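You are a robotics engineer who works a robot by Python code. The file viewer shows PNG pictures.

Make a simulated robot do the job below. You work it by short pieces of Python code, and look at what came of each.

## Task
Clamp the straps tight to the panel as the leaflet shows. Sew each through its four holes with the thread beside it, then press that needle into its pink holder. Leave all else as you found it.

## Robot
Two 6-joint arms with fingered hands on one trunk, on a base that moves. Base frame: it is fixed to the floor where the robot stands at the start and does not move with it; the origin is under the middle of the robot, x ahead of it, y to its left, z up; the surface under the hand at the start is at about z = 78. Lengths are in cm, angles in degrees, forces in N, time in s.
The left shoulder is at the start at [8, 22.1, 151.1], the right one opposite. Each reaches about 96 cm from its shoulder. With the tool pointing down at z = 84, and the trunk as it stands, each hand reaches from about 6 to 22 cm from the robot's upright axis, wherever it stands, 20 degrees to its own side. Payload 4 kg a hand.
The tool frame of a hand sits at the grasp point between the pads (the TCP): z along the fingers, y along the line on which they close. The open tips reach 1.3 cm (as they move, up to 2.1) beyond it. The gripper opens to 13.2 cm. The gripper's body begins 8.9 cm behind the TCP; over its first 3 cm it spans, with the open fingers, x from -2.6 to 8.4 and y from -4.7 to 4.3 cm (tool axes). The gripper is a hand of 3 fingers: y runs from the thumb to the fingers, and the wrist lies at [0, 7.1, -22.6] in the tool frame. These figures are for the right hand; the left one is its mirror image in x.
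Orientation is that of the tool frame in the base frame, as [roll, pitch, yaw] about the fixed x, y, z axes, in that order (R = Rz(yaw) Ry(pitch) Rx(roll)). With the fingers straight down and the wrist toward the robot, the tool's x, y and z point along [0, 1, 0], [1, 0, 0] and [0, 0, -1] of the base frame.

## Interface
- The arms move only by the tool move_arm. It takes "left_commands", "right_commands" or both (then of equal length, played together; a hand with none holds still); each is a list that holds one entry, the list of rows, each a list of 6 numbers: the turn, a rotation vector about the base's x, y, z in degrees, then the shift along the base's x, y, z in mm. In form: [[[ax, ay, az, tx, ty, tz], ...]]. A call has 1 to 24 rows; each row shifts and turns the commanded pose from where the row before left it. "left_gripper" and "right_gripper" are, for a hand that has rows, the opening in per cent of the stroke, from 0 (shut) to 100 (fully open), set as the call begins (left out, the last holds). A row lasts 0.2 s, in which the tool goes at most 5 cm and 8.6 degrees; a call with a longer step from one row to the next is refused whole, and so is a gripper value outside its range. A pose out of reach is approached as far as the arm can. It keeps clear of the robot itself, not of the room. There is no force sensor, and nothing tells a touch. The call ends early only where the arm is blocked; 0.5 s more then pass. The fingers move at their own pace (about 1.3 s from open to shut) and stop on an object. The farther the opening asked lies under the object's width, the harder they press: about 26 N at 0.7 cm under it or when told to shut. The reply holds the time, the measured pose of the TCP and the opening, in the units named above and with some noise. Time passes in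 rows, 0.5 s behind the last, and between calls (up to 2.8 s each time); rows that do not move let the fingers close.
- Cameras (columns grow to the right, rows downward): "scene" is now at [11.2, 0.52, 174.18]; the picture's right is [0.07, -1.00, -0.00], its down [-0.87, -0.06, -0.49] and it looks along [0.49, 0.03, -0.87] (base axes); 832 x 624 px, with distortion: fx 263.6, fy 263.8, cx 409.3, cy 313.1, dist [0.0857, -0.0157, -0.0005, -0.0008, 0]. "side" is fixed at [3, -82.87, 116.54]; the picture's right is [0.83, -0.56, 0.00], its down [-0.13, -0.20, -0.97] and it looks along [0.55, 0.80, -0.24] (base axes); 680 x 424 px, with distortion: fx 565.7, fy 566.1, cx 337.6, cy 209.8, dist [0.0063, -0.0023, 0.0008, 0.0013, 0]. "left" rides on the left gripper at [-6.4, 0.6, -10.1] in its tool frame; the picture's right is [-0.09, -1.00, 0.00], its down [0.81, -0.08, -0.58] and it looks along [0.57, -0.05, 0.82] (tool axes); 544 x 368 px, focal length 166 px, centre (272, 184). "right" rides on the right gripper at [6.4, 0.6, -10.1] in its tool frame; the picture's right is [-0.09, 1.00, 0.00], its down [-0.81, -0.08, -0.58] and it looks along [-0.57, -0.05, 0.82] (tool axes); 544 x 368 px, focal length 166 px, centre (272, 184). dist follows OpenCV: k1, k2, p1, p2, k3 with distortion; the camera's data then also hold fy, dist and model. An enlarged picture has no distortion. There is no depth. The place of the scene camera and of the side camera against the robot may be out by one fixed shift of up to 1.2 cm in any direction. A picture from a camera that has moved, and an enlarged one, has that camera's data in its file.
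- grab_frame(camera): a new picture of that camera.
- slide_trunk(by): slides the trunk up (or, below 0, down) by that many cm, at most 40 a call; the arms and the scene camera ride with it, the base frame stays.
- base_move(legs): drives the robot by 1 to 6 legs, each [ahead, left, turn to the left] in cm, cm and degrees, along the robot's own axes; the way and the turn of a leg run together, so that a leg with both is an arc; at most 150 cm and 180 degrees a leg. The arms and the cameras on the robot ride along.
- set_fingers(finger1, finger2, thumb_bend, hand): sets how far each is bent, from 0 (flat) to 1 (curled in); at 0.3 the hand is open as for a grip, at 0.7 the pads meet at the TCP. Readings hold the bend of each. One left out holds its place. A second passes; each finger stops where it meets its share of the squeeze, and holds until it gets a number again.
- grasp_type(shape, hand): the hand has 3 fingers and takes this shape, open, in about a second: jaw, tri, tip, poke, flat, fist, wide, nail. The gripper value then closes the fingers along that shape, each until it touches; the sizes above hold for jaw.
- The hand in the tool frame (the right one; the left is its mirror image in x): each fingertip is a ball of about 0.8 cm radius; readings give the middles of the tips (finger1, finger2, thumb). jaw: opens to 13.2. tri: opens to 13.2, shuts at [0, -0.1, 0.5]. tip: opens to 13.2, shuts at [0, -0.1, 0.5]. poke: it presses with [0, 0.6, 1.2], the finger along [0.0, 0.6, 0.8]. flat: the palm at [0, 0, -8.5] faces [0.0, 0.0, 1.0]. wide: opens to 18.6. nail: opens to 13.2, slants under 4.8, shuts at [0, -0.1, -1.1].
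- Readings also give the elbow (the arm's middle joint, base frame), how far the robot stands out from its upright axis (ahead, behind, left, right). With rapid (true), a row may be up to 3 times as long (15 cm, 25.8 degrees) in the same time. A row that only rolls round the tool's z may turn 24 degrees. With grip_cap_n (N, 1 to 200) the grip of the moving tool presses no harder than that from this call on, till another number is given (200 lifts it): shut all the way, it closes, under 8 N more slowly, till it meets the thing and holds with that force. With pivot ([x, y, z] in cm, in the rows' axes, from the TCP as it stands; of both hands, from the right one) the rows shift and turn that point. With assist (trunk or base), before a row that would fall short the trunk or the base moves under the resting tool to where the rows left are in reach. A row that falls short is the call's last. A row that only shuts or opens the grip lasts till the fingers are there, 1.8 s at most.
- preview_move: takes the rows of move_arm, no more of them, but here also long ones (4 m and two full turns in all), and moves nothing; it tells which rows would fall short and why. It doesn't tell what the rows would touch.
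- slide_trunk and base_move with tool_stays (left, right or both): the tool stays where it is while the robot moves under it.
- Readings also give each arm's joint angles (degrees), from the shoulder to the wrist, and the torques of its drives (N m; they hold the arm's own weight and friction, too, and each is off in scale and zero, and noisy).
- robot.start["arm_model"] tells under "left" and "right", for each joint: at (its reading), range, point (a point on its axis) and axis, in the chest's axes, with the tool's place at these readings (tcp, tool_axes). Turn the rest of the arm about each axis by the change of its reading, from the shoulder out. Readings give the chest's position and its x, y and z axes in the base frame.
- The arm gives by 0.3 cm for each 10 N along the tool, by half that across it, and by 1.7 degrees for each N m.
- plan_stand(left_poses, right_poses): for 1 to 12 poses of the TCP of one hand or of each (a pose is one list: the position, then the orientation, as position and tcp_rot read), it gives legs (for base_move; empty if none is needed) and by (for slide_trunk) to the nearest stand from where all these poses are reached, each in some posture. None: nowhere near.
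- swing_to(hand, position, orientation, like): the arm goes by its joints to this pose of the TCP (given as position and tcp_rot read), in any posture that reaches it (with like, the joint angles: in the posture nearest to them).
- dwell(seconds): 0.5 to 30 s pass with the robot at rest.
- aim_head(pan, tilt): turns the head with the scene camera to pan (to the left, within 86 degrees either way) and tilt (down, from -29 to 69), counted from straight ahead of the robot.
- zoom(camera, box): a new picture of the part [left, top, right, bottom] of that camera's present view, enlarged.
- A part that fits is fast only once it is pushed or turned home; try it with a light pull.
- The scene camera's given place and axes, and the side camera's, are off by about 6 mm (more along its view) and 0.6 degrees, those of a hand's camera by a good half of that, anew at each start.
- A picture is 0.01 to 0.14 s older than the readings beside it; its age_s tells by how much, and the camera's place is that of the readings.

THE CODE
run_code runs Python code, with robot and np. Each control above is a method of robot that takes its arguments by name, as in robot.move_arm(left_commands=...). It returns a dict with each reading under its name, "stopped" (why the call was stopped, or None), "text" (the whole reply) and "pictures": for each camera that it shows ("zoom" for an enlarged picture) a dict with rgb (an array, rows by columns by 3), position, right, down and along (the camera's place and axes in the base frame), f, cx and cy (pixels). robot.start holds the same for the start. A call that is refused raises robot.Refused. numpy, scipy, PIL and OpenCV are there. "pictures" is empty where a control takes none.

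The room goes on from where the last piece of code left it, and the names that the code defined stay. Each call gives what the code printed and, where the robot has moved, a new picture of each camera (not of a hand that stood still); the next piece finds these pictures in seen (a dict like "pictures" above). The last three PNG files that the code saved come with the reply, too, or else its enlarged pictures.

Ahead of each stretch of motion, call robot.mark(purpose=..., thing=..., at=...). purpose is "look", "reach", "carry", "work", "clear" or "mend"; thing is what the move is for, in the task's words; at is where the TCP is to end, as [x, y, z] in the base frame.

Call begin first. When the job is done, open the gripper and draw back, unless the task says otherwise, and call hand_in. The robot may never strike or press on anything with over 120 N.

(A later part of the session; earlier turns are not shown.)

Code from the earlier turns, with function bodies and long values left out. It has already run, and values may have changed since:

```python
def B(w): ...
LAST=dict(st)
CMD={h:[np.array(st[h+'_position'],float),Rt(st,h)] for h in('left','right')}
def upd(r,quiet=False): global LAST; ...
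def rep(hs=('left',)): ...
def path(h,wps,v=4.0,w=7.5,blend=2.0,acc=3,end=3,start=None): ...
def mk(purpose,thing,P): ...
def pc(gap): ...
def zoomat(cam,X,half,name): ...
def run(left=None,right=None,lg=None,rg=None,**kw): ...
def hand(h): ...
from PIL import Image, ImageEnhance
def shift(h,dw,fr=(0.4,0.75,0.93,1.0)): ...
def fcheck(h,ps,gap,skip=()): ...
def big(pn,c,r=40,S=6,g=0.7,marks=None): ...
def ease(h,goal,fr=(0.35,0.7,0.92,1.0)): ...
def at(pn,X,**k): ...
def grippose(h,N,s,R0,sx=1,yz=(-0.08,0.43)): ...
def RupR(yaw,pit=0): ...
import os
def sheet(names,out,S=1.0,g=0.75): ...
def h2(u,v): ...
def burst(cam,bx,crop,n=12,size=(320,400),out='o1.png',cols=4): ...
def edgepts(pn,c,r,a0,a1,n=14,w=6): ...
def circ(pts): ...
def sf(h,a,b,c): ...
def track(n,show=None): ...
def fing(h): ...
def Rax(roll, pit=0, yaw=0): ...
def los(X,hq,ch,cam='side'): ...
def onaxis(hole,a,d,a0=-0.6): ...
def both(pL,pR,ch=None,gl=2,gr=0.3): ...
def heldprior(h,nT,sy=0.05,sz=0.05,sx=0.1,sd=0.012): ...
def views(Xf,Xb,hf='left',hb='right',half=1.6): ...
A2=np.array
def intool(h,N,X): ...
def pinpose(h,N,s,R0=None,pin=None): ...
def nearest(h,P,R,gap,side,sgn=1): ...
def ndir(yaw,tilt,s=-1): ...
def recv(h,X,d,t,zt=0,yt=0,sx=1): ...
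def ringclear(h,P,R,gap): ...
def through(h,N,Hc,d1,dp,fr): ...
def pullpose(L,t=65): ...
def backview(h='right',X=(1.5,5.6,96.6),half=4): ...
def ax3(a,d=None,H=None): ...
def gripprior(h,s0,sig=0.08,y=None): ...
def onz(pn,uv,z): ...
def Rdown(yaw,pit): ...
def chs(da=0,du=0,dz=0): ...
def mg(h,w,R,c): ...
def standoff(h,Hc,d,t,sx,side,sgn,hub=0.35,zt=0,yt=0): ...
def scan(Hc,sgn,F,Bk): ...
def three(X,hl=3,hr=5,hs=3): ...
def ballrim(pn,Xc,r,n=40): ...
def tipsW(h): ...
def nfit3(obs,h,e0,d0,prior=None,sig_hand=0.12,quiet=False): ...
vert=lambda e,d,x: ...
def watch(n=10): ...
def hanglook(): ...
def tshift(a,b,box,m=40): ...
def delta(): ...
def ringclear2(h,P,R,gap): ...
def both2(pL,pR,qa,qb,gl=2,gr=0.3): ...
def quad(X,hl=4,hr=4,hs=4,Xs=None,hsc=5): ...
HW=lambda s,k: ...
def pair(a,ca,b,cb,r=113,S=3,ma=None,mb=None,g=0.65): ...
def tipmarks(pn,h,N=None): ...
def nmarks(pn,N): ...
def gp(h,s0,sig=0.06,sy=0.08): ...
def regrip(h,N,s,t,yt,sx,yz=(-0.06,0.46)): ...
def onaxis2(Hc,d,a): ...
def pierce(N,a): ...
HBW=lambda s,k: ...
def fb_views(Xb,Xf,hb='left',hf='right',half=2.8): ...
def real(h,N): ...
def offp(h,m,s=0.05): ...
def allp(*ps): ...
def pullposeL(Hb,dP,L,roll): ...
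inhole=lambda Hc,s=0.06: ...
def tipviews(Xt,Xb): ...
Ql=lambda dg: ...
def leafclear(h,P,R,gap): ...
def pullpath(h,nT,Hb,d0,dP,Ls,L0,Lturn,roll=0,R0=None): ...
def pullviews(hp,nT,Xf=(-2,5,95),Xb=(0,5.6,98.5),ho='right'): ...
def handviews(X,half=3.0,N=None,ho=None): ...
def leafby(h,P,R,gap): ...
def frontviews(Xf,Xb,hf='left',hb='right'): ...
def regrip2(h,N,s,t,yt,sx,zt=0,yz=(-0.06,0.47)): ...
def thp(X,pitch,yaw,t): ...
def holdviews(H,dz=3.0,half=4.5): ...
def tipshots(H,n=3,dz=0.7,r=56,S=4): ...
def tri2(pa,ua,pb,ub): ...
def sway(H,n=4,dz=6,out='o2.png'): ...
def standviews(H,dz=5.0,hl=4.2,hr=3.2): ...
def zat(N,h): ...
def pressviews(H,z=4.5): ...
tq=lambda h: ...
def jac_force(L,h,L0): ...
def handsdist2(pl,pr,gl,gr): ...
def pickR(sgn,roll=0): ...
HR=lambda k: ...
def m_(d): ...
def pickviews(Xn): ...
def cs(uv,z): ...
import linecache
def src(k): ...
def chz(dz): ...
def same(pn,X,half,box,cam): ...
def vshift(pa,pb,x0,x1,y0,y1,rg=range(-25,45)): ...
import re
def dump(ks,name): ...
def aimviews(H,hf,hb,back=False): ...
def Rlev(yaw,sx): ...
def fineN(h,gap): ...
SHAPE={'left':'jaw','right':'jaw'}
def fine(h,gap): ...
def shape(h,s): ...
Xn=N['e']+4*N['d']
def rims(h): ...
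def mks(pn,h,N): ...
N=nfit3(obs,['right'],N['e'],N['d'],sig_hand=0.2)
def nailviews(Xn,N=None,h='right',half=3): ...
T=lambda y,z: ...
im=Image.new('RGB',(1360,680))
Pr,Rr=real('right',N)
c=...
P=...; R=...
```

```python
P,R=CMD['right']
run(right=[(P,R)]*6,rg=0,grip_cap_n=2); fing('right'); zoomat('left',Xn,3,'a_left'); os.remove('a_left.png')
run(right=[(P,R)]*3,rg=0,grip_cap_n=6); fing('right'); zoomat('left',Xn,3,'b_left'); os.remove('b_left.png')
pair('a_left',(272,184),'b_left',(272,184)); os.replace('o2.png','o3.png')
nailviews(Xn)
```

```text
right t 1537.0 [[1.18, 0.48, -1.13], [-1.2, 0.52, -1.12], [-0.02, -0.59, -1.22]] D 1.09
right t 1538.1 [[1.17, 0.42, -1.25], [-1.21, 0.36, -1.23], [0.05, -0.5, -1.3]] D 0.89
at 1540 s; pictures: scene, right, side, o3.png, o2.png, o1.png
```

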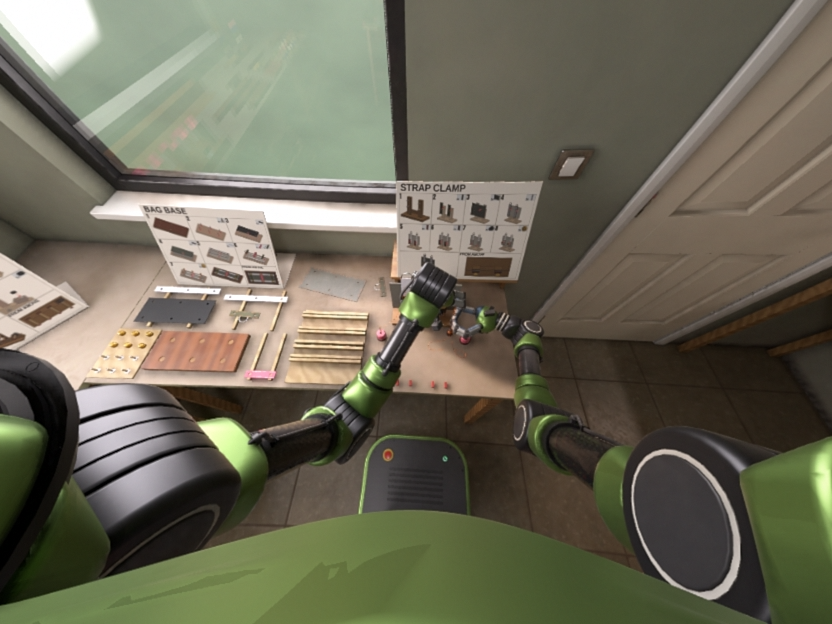

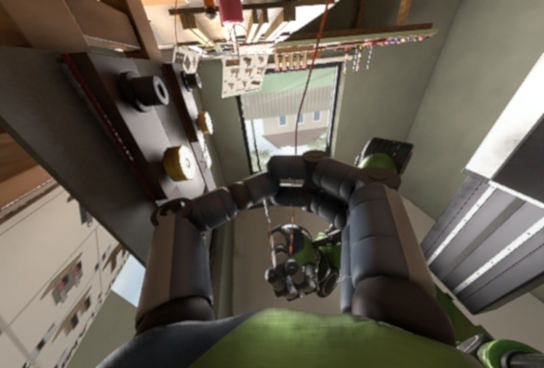

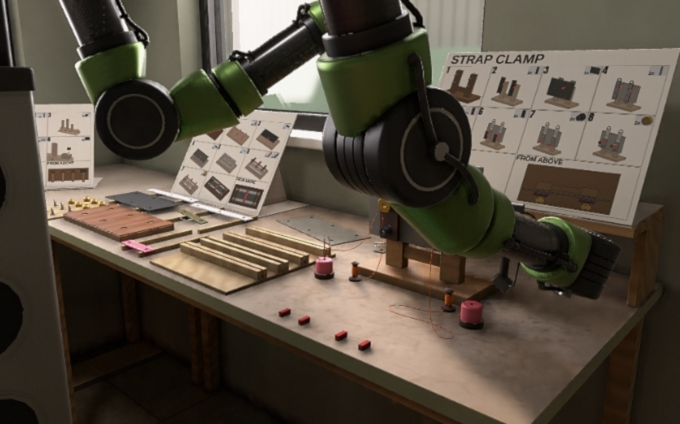

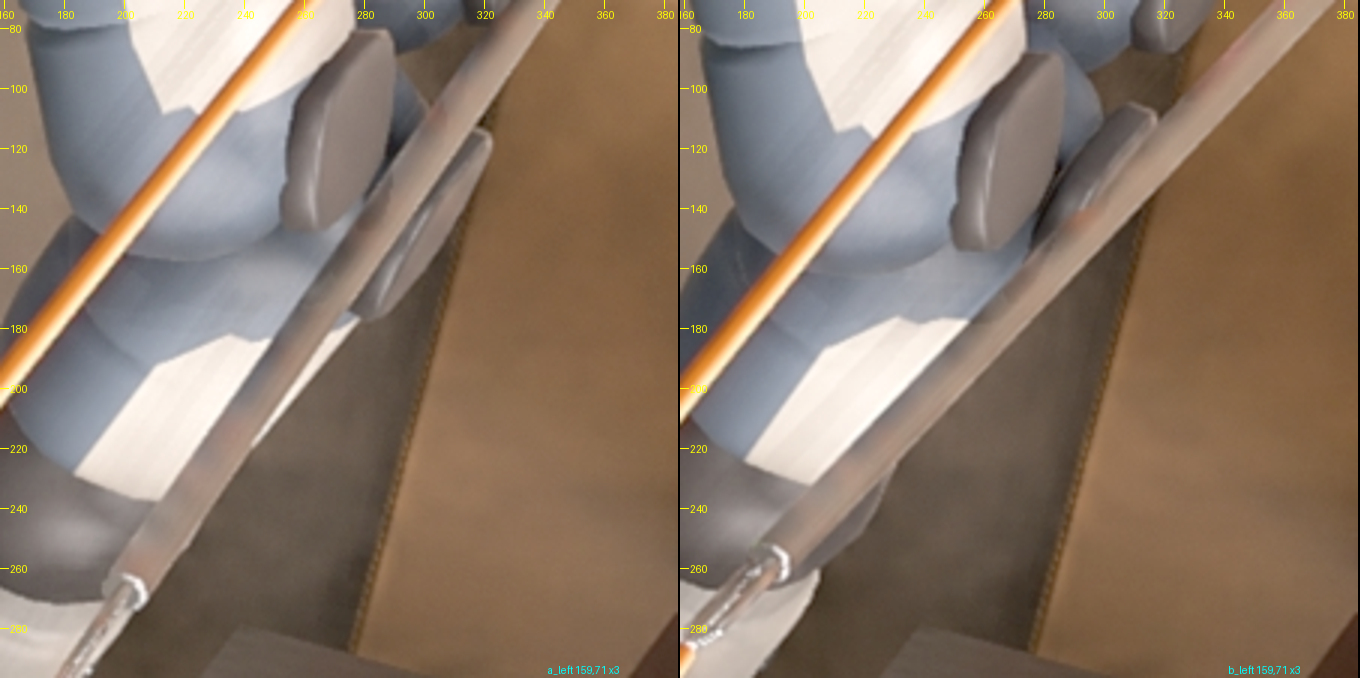

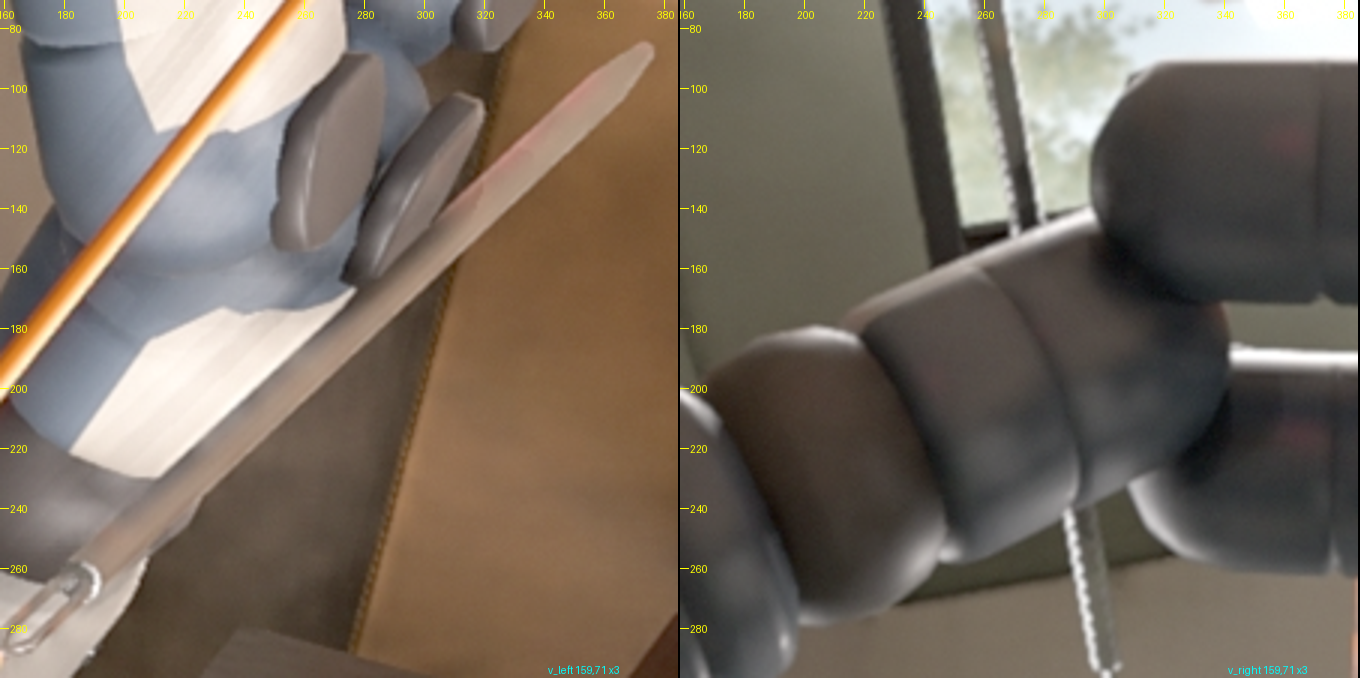

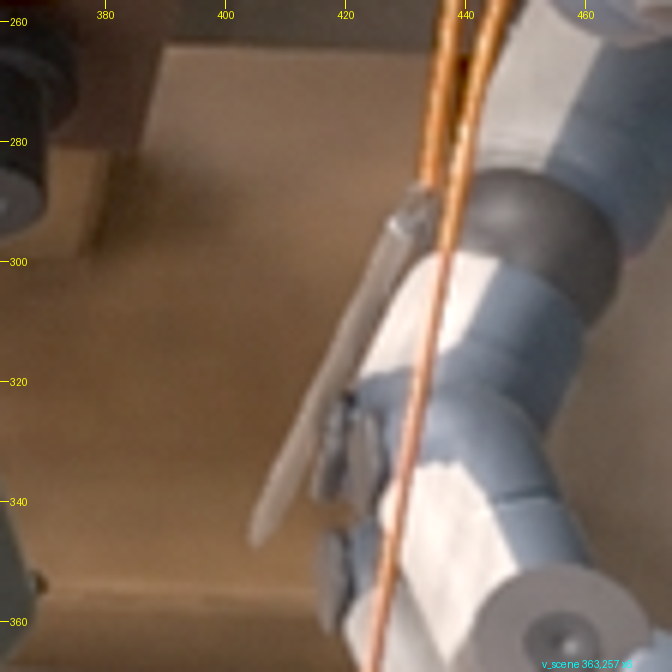

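```python
P,R=CMD['right']; T=lambda y,z:(P+R@[0,y,z],R)
run(right=[T(0,-0.2),T(-0.1,-0.5),T(-0.4,-0.7),T(-0.8,-0.7),T(-1.05,-0.5),T(-1.1,-0.2),T(-1.1,0.05),T(-1.1,0.15)]+[T(-1.1,0.15)]*4+[T(y,0.15) for y in(-1.17,-1.27,-1.37,-1.47,-1.57,-1.66,-1.73,-1.77,-1.77,-1.77)],rg=pc(0.55)); fing('right')
Pr,Rr=real('right',N); print('free needle in tool',(Rr.T@(N['e']+4.4*N['d']-Pr)).round(2))
zoomat('left',Xn,3,'a_left'); os.remove('a_left.png'); zoomat('right',Xn,4,'a_right'); os.remove('a_right.png'); pair('a_left',(272,184),'a_right',(272,184)); os.replace('o2.png','o3.png')
P,R=CMD['right']; run(right=[(P,R)]*6,rg=0,grip_cap_n=2.5); fing('right')
nailviews(Xn)
```

```text
right t 1547.8 [[1.22, 1.03, -0.95], [-1.2, 1.01, -1.1], [-0.03, -1.23, -1.15]] D 2.25
free needle in tool [ 0.04  0.68 -0.61]
right t 1551.2 [[1.19, 0.52, -1.12], [-1.18, 0.48, -1.1], [-0.04, -0.64, -1.24]] D 1.14
at 1552 s; pictures: scene, right, side, o3.png, o2.png, o1.png
```

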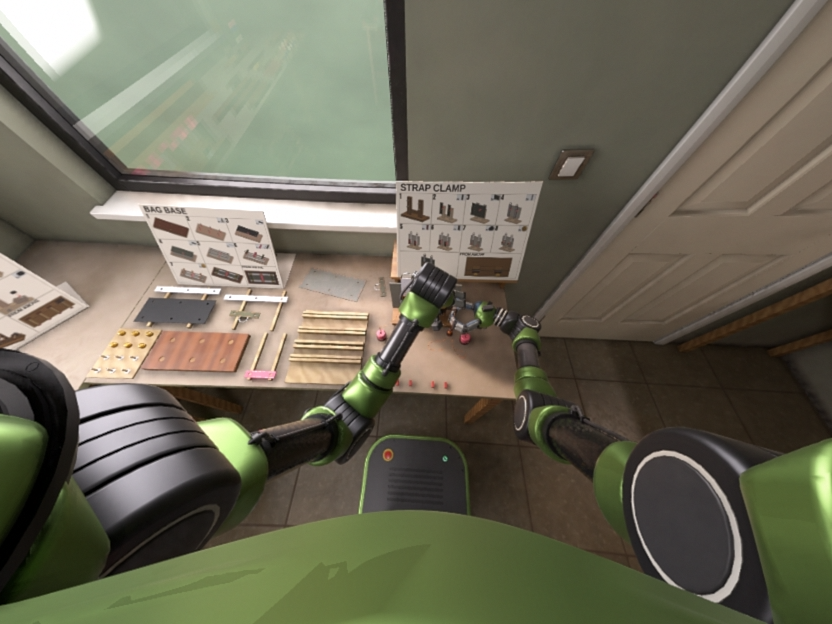

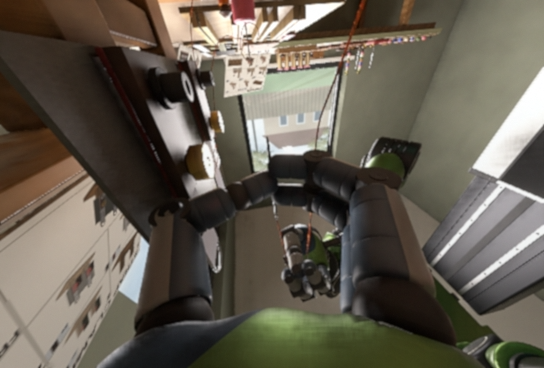

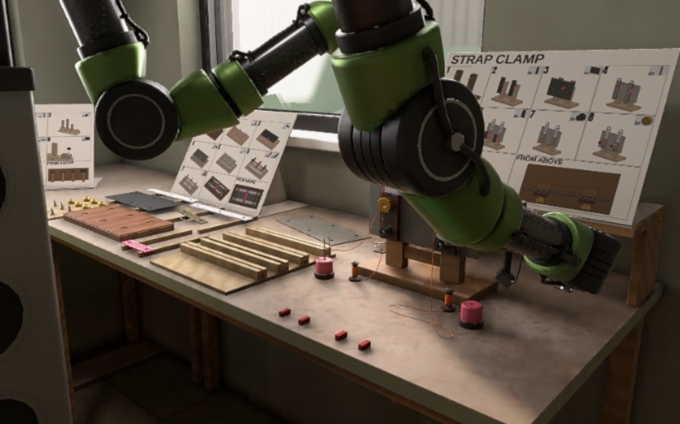

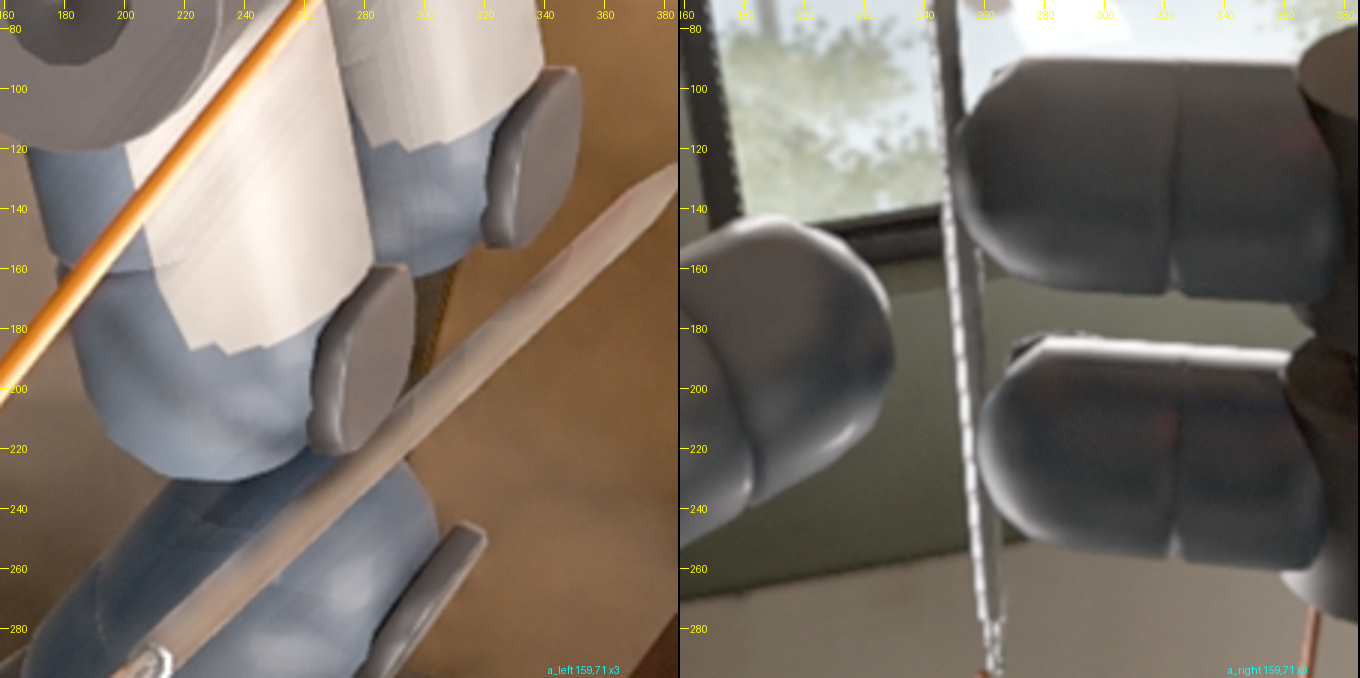

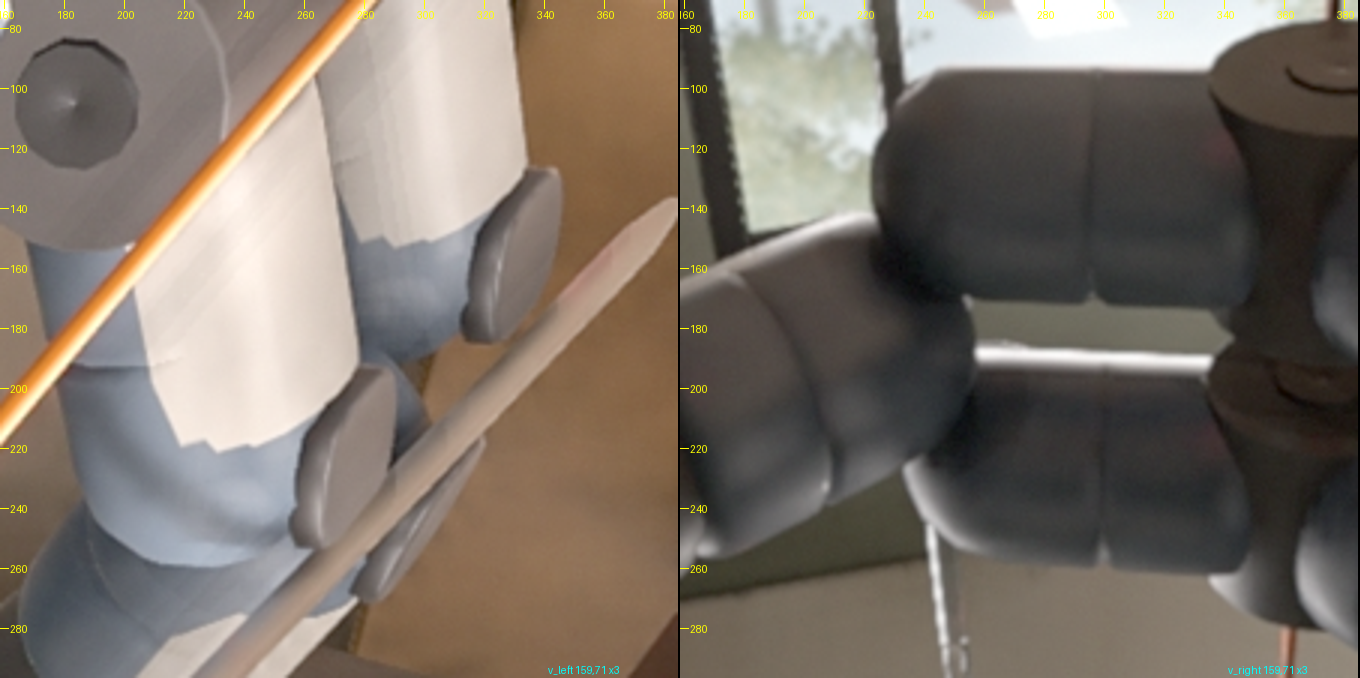

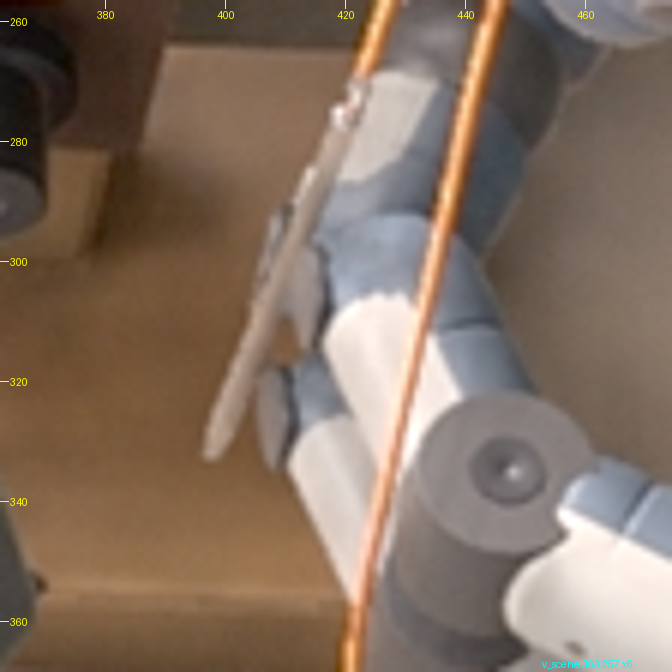

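```python
P,R=CMD['right']; run(right=shift('right',[0,0,1.5],(0.1,0.3,0.55,0.8,0.95,1.0)),rg=0,grip_cap_n=2.5); fing('right')
Xn=hand('right')[0]+R@[-0.5,0,-0.3]
zoomat('left',Xn,3.6,'a_left'); os.remove('a_left.png'); print(same('a_left',Xn,3.6,(150,60,400,300),'left'),same('a_left',Xn,3.6,(150,60,400,300),'left'))
zoomat('left',Xn,3.6,'v_left'); zoomat('right',Xn,4.5,'v_right'); zoomat('scene',Xn,2,'v_scene'); zoomat('side',Xn,3,'v_side'); [os.remove(n+'.png') for n in('v_left','v_right','v_scene','v_side')]
pair('v_left',(272,184),'v_right',(272,184),r=170,S=2); at('v_scene',Xn,r=68,S=5).save('o1.png')
```

```text
right t 1556.5 [[1.19, 0.52, -1.12], [-1.18, 0.48, -1.1], [-0.04, -0.64, -1.24]] D 1.14
1.17 1.88
at 1559 s; pictures: scene, right, side, o2.png, o1.png
```

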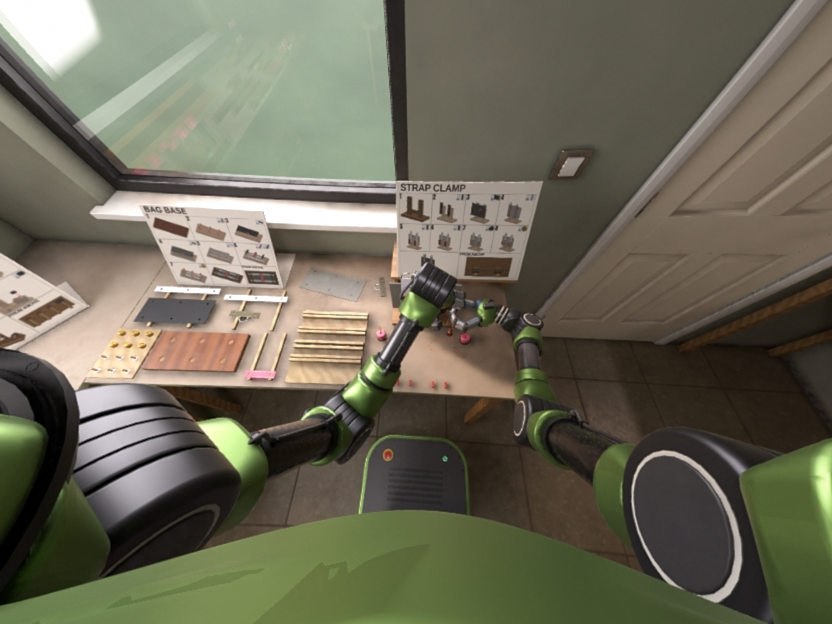

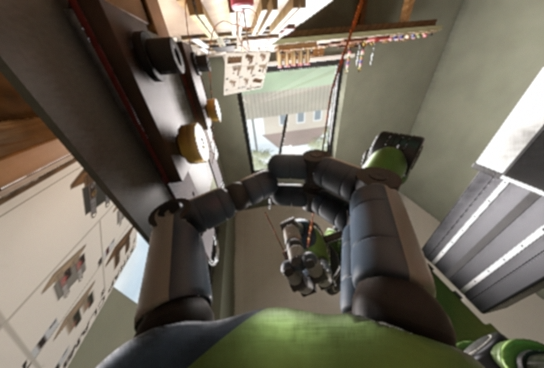

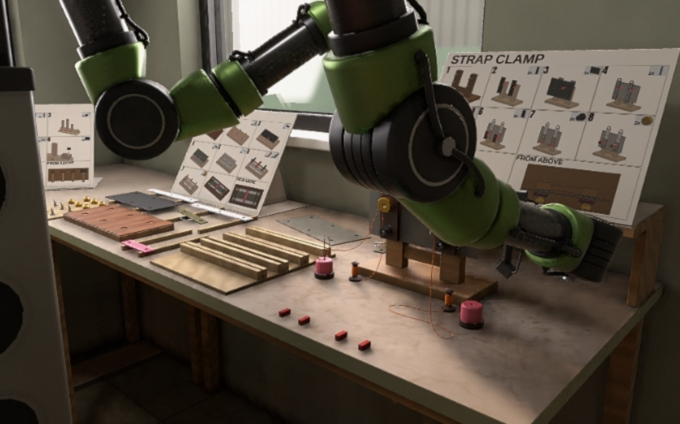

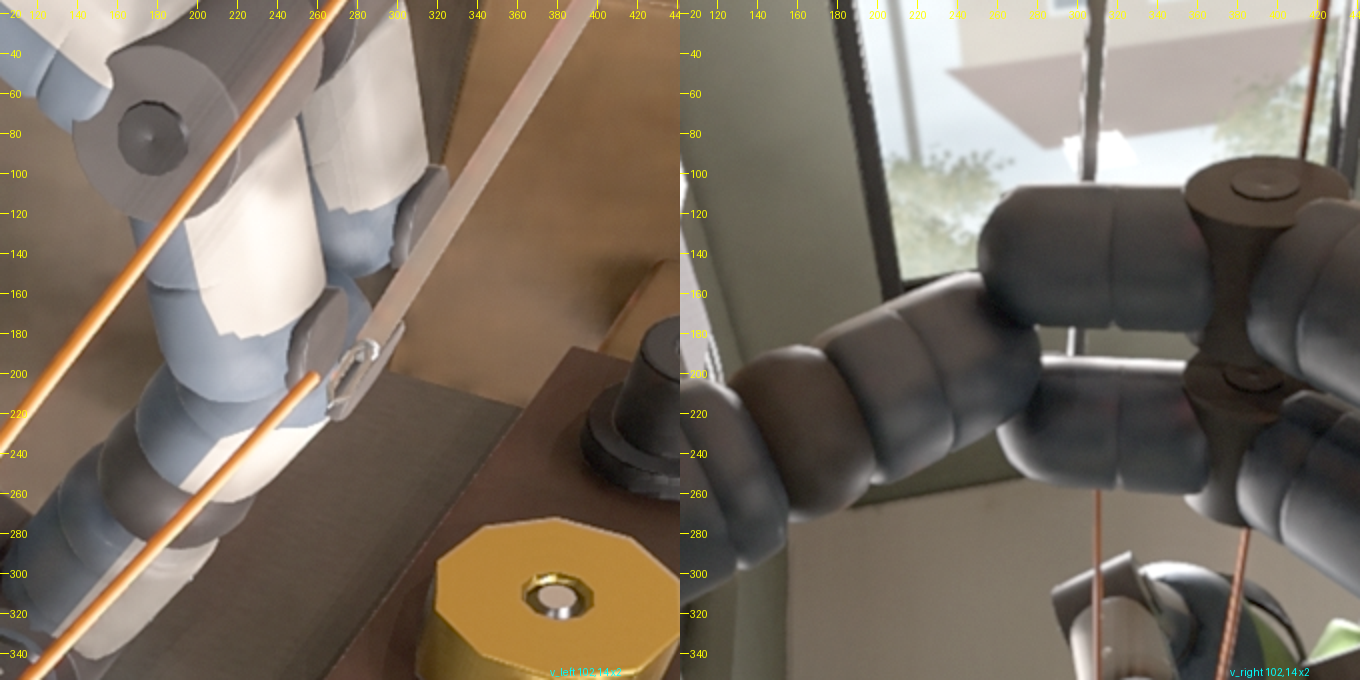

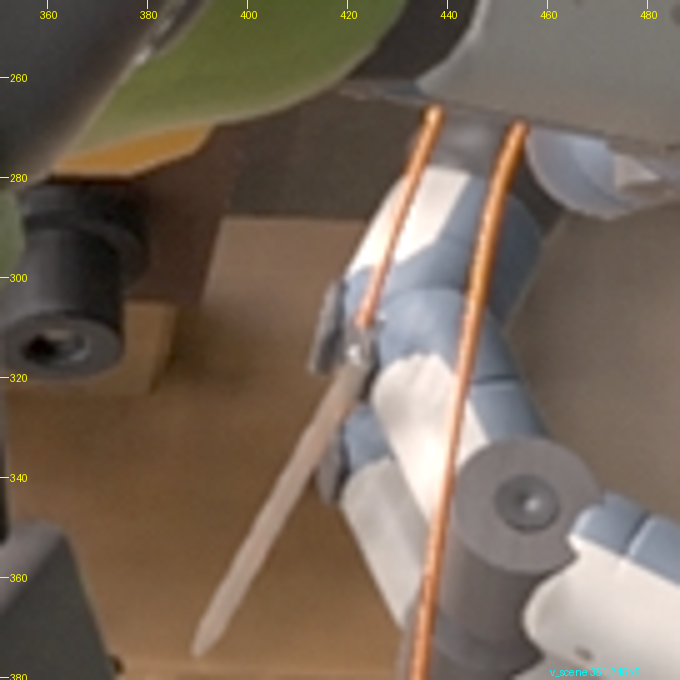

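```python
ks=sorted([int(k[4:]) for k in linecache.cache if k.startswith('code') and k[4:].isdigit()]); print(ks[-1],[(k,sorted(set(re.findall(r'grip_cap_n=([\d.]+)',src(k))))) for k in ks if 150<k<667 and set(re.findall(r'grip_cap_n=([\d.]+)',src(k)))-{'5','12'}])
P,R=CMD['right']; dcR=CMD['right'][0]-real('right',N)[0]; Xg=B([-8.9,-8.83,91.9]); Pg=Xg-R@[0,-0.07,0.49]+dcR; Pp=Pg-R[:,2]*5.0
mk('mend','right needle',Pg)
run(right=path('right',[(P-R[:,2]*1.5,R),(Pp,R)],v=1.5,blend=1,acc=2,end=3)); shape('right','jaw')
zoomat('side',Xg+[0,0,1.5],4.5,'a_side'); os.remove('a_side.png')
pR=[tuple(CMD['right'])]*4+path('right',[(Pg,R)],v=0.9,acc=2,end=5); fcheck('right',pR[-1:],1.3)
run(right=pR,rg=pc(1.3)); rep(('right',)); fing('right')
Xn=Xg+[0,0,0.4]; nailviews(Xn); sheet(['a_side'],'o3.png')
```

```text
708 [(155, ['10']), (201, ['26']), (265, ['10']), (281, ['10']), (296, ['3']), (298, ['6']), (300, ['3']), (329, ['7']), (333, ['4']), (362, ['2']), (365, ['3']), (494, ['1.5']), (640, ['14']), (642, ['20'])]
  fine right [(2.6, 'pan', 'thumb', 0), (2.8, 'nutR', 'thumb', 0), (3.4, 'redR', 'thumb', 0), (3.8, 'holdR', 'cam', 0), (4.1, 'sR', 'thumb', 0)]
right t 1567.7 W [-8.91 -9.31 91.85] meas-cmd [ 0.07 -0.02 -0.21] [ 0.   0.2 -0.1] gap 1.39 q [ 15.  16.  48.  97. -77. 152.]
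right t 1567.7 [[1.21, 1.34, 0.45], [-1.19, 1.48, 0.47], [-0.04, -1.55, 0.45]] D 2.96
at 1568 s; pictures: scene, right, side, o2.png, o1.png, o3.png
```

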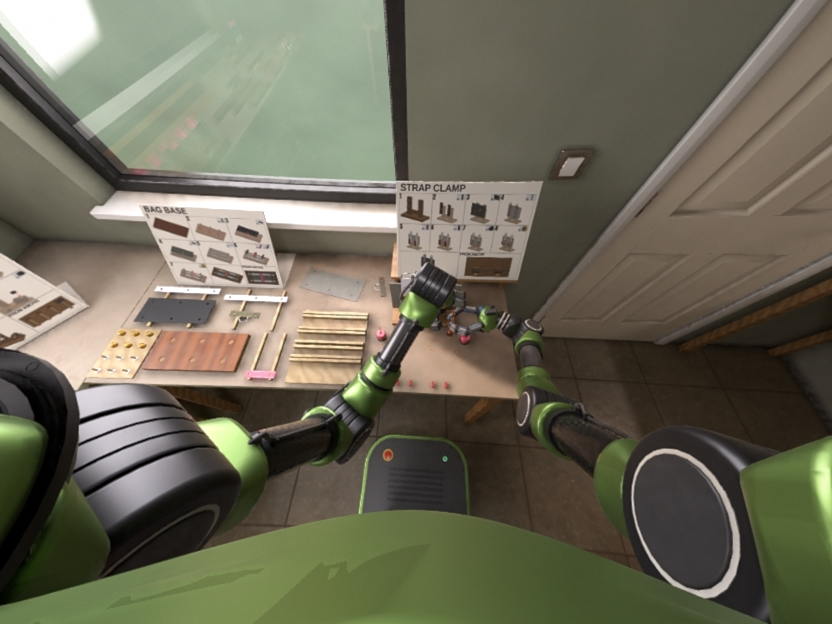

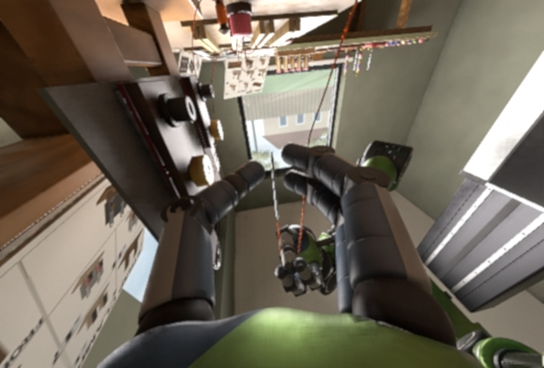

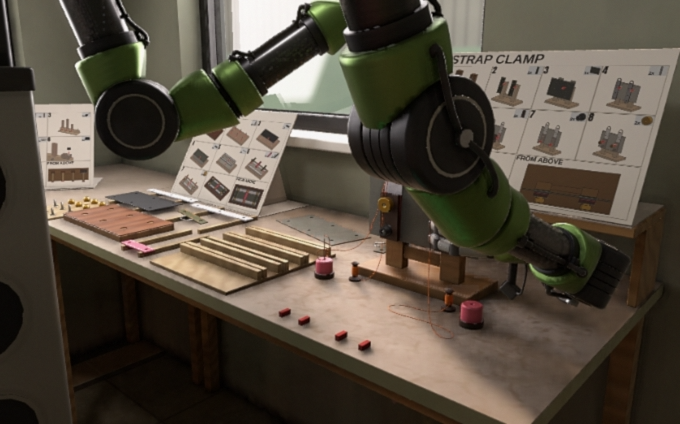

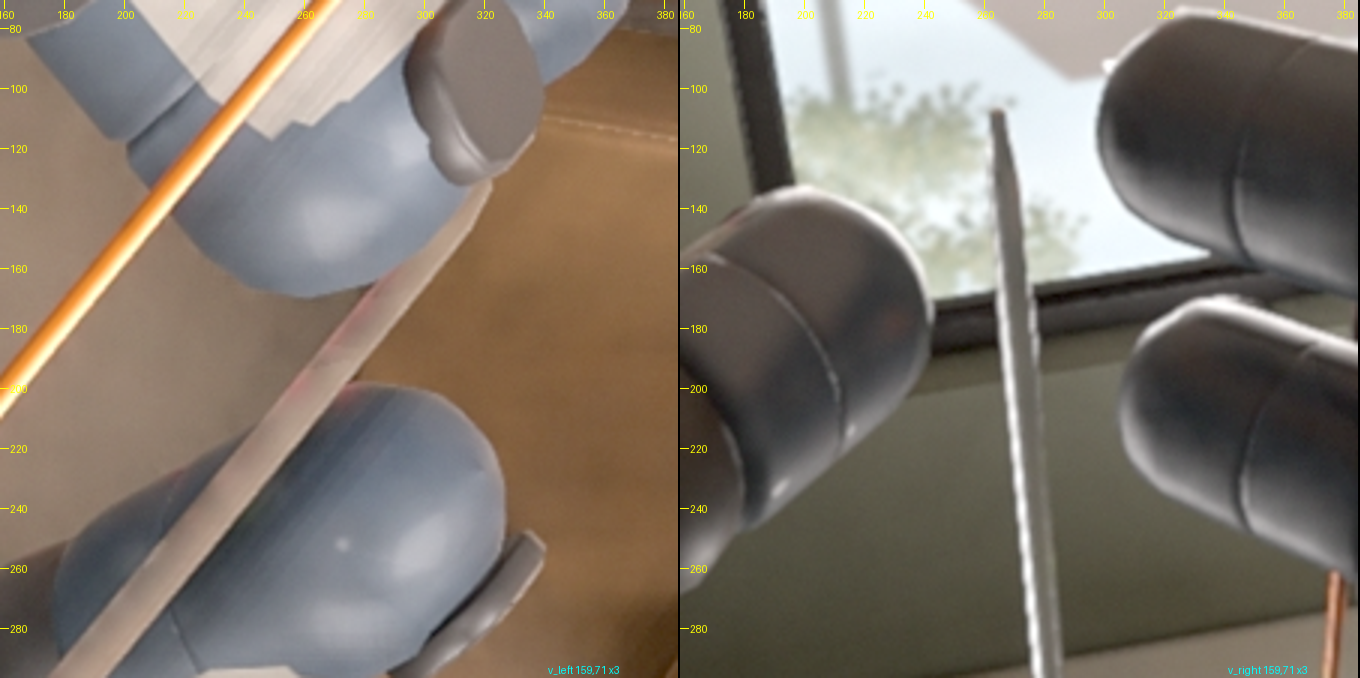

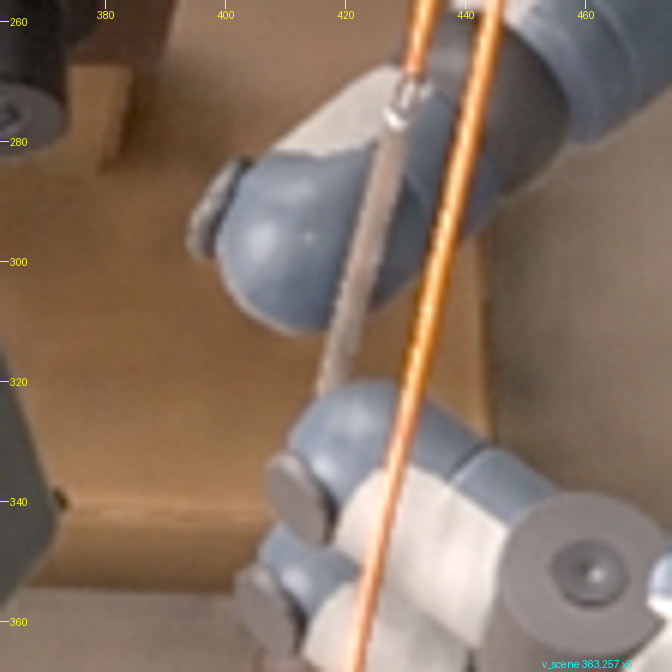

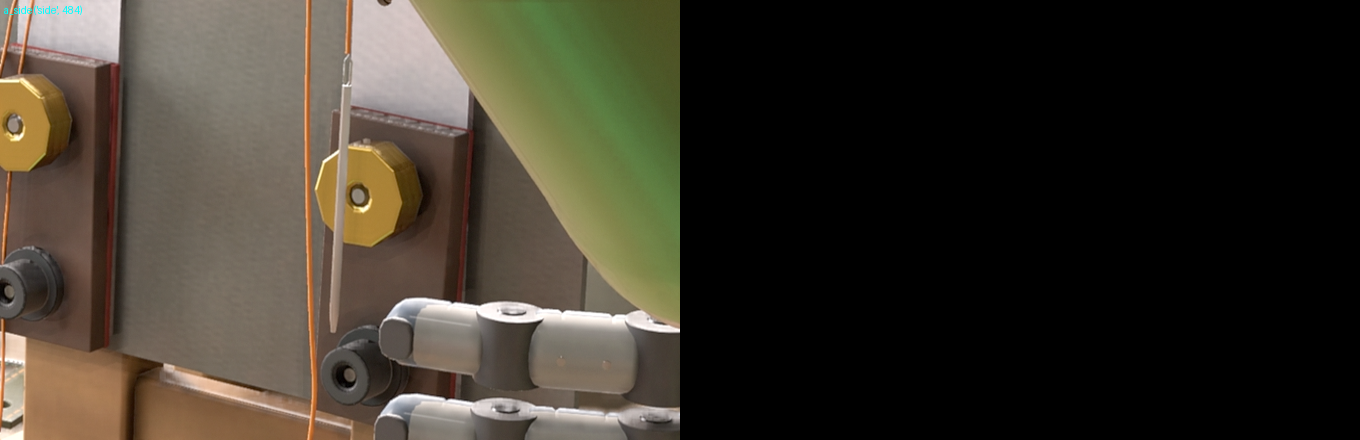

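```python
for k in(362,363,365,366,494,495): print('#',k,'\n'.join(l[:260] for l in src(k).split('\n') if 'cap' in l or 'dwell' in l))
fc,fb,th=rims('right')
obs=[('v_left','tip',(321,132),1.5),('v_left','on',(272,184)),('v_left','on',(200,272)),('v_right','tip',(264.5,107),1.2),('v_right','on',(272,190)),('v_right','on',(280,285)),('v_scene','sh',(428.5,275),0.8),('v_scene','on',(417,320),0.6),('a_side','sh',(347,86/1.038),1.5),('a_side','tip',(333,332/1.038),1.5)]
obs+=[('v_left',fb,p,1.5) for p in((258,169),(225,151),(300,150))]+[('v_left',th,p,1.5) for p in((288,198),(315,213),(326,240))]+[('v_scene',th,p,0.6) for p in((413,312),(399,297),(403,306))]+[('v_scene',fb,p,0.6) for p in((425,320),(411,330))]
N=nfit3(obs,['right'],N['e'],N['d'],sig_hand=0.2)
Pg,Rg=grippose('right',N,4.35,CMD['right'][1],sx=1,yz=(-0.07,0.49))
run(right=ease('right',(Pg,Rg),(0.25,0.55,0.8,0.95,1.0))); rep(('right',))
Xn=N['e']+4.2*N['d']; nailviews(Xn); pair('v_left',(272,184),'v_right',(272,184),ma=mks('v_left','right',N),mb=mks('v_right','right',N))
```

```text
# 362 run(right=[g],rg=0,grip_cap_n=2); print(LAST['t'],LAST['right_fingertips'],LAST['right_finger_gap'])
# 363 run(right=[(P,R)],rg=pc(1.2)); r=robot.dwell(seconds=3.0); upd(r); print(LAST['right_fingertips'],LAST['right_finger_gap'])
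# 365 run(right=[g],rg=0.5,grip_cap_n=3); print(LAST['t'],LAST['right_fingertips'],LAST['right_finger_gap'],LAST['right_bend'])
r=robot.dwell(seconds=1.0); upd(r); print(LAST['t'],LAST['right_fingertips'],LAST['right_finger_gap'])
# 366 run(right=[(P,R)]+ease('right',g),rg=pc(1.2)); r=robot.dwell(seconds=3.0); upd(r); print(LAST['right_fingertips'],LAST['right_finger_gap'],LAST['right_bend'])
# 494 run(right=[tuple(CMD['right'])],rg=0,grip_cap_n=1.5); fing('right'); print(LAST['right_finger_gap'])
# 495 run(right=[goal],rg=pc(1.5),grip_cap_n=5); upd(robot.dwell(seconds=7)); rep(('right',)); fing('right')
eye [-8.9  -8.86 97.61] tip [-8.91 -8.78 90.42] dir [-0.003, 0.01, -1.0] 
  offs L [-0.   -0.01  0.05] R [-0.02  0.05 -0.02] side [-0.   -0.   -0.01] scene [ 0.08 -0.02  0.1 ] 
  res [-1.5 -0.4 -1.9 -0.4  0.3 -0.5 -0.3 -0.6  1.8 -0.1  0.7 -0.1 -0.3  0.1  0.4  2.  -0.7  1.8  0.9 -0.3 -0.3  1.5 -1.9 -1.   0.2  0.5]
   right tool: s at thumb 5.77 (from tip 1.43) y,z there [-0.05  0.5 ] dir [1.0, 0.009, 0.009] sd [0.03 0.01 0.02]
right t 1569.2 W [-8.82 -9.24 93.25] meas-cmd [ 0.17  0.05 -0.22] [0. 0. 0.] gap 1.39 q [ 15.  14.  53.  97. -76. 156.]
at 1569 s; pictures: scene, right, side, o1.png, o2.png
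```

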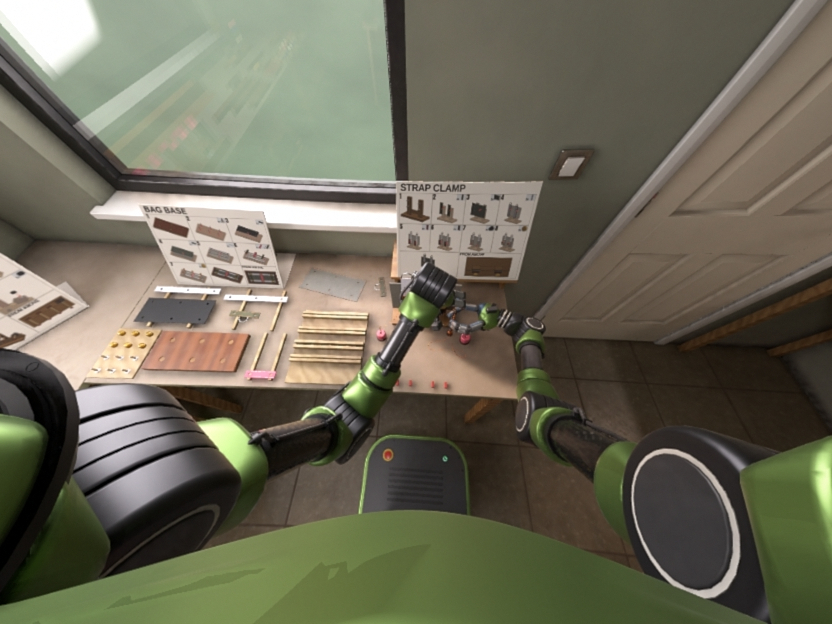

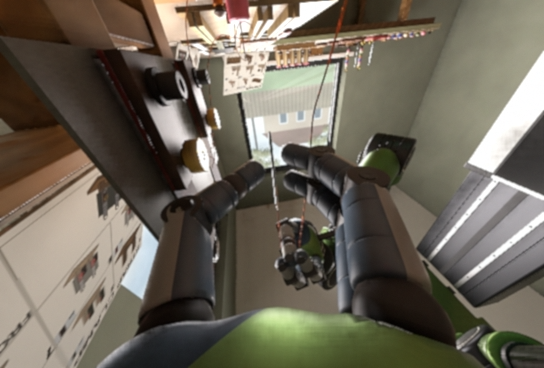

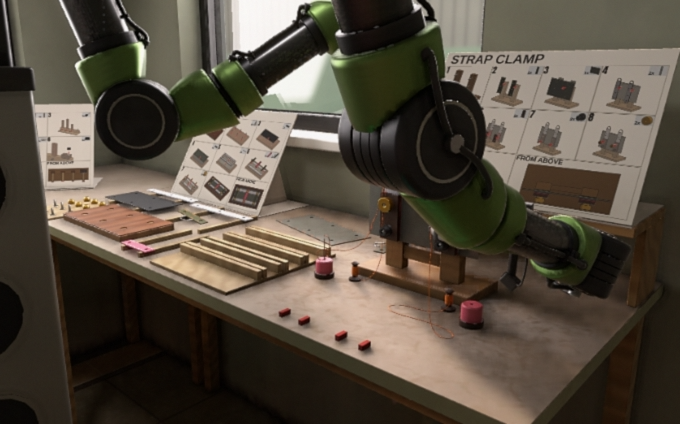

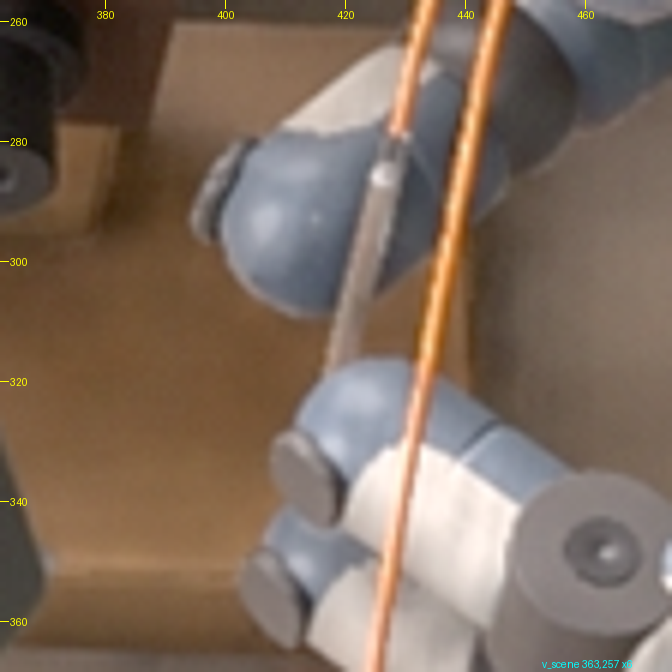

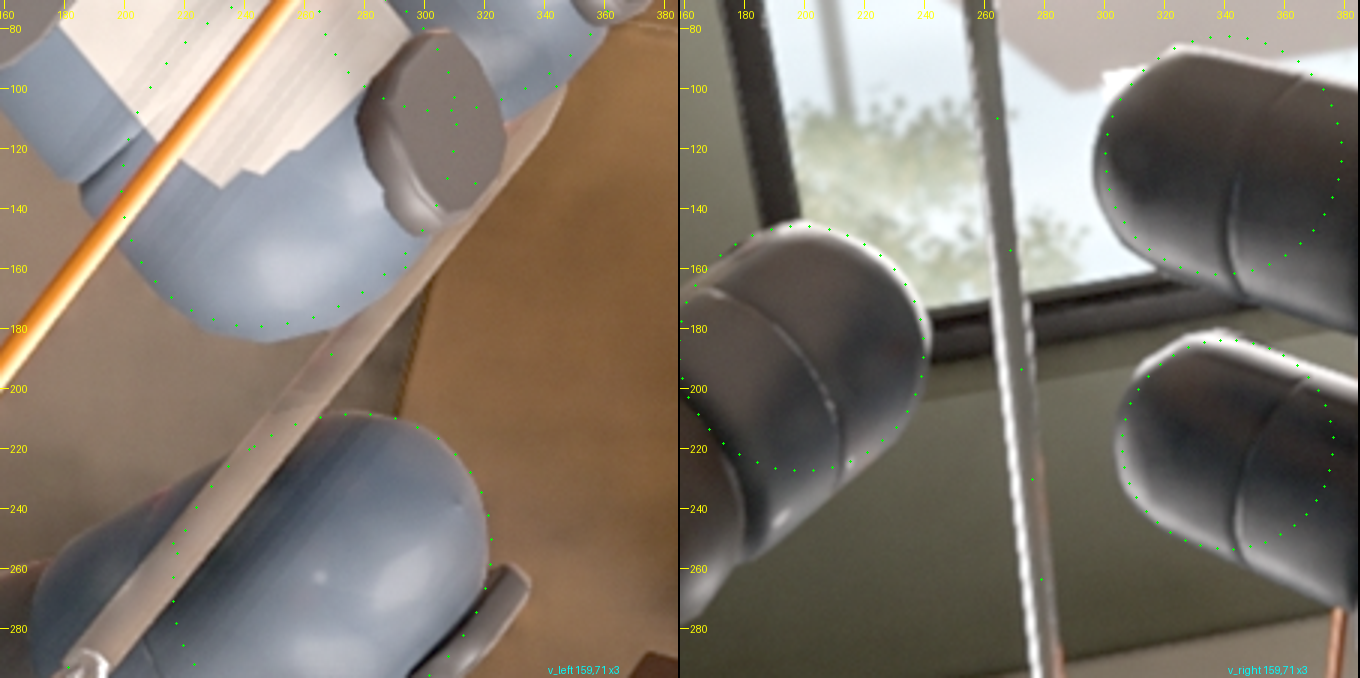

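```python
def rims(h):
    f=A2(LAST[h+'_fingertips']); D=f[:2,1].mean()-f[2,1]; m=1 if h=='right' else -1; y0=-0.06
    zf,zt=(0.51,0.42) if SHAPE[h]!='nail' else (-1.1,-1.22)
    return ('rim',h,(1.2*m,y0+D/2,zf),0.8),('rim',h,(-1.2*m,y0+D/2,zf),0.8),('rim',h,(0,y0-D/2,zt),0.88)
fc,fb,th=rims('right')
obs=[('v_left','tip',(346,99),2),('v_left','on',(268,191)),('v_left','on',(210,261)),('v_left','sh',(185,292),1.5),('v_right','on',(261,100)),('v_right','on',(270,190)),('v_right','on',(280,285)),('v_scene','sh',(426.3,285),0.8),('v_scene','on',(419.3,315),0.6)]
obs+=[('v_left',fb,p,1.2) for p in((247,184.5),(215,172),(283,169))]+[('v_left',th,p,1.2) for p in((278,207),(308,218),(321,250))]+[('v_scene',th,p,0.5) for p in((414,309.5),(399.5,294),(404,304))]+[('v_scene',fb,p,0.5) for p in((427,316),(412,327))]
obs+=[('v_right',fc,(296,125),2),('v_right',fb,(303,218),2),('v_right',th,(242.5,185),2)]
N=nfit3(obs,['right'],N['e'],N['d'],sig_hand=0.2); yz=zat(N,'right'); print(yz)
pair('v_left',(272,184),'v_right',(272,184),ma=mks('v_left','right',N),mb=mks('v_right','right',N)); os.replace('o2.png','o3.png')
if abs(yz[1]-0.475)<0.03 and abs(yz[0]+0.06)<0.06:
    run(right=[tuple(CMD['right'])],rg=0,grip_cap_n=5); fing('right')
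    run(right=[tuple(CMD['right'])],rg=0,grip_cap_n=2); fing('right'); nR=dict(N['T']['right']); nailviews(Xn)
```

```text
eye [-8.9  -8.82 97.49] tip [-8.9  -8.79 90.29] dir [0.0, 0.005, -1.0] 
  offs L [-0.01 -0.02 -0.01] R [-0.05  0.03 -0.05] side [-0. -0. -0.] scene [ 0.07 -0.01  0.06] 
  res [-0.5  0.1 -0.6 -0.5  0.1 -0.2 -0.2 -0.2  0.2  1.4  0.4  0.3  0.7 -1.4  0.6 -0.6 -0.1 -0.4  0.6 -1.1 -1.1 -0.8  0.7  0.4 -0.1  0.3]
   right tool: s at thumb 4.27 (from tip 2.93) y,z there [-0.06  0.51] dir [1.0, -0.001, -0.005] sd [0.04 0.01 0.02]
[-0.06  0.51]
at 1569 s; pictures: o3.png
```

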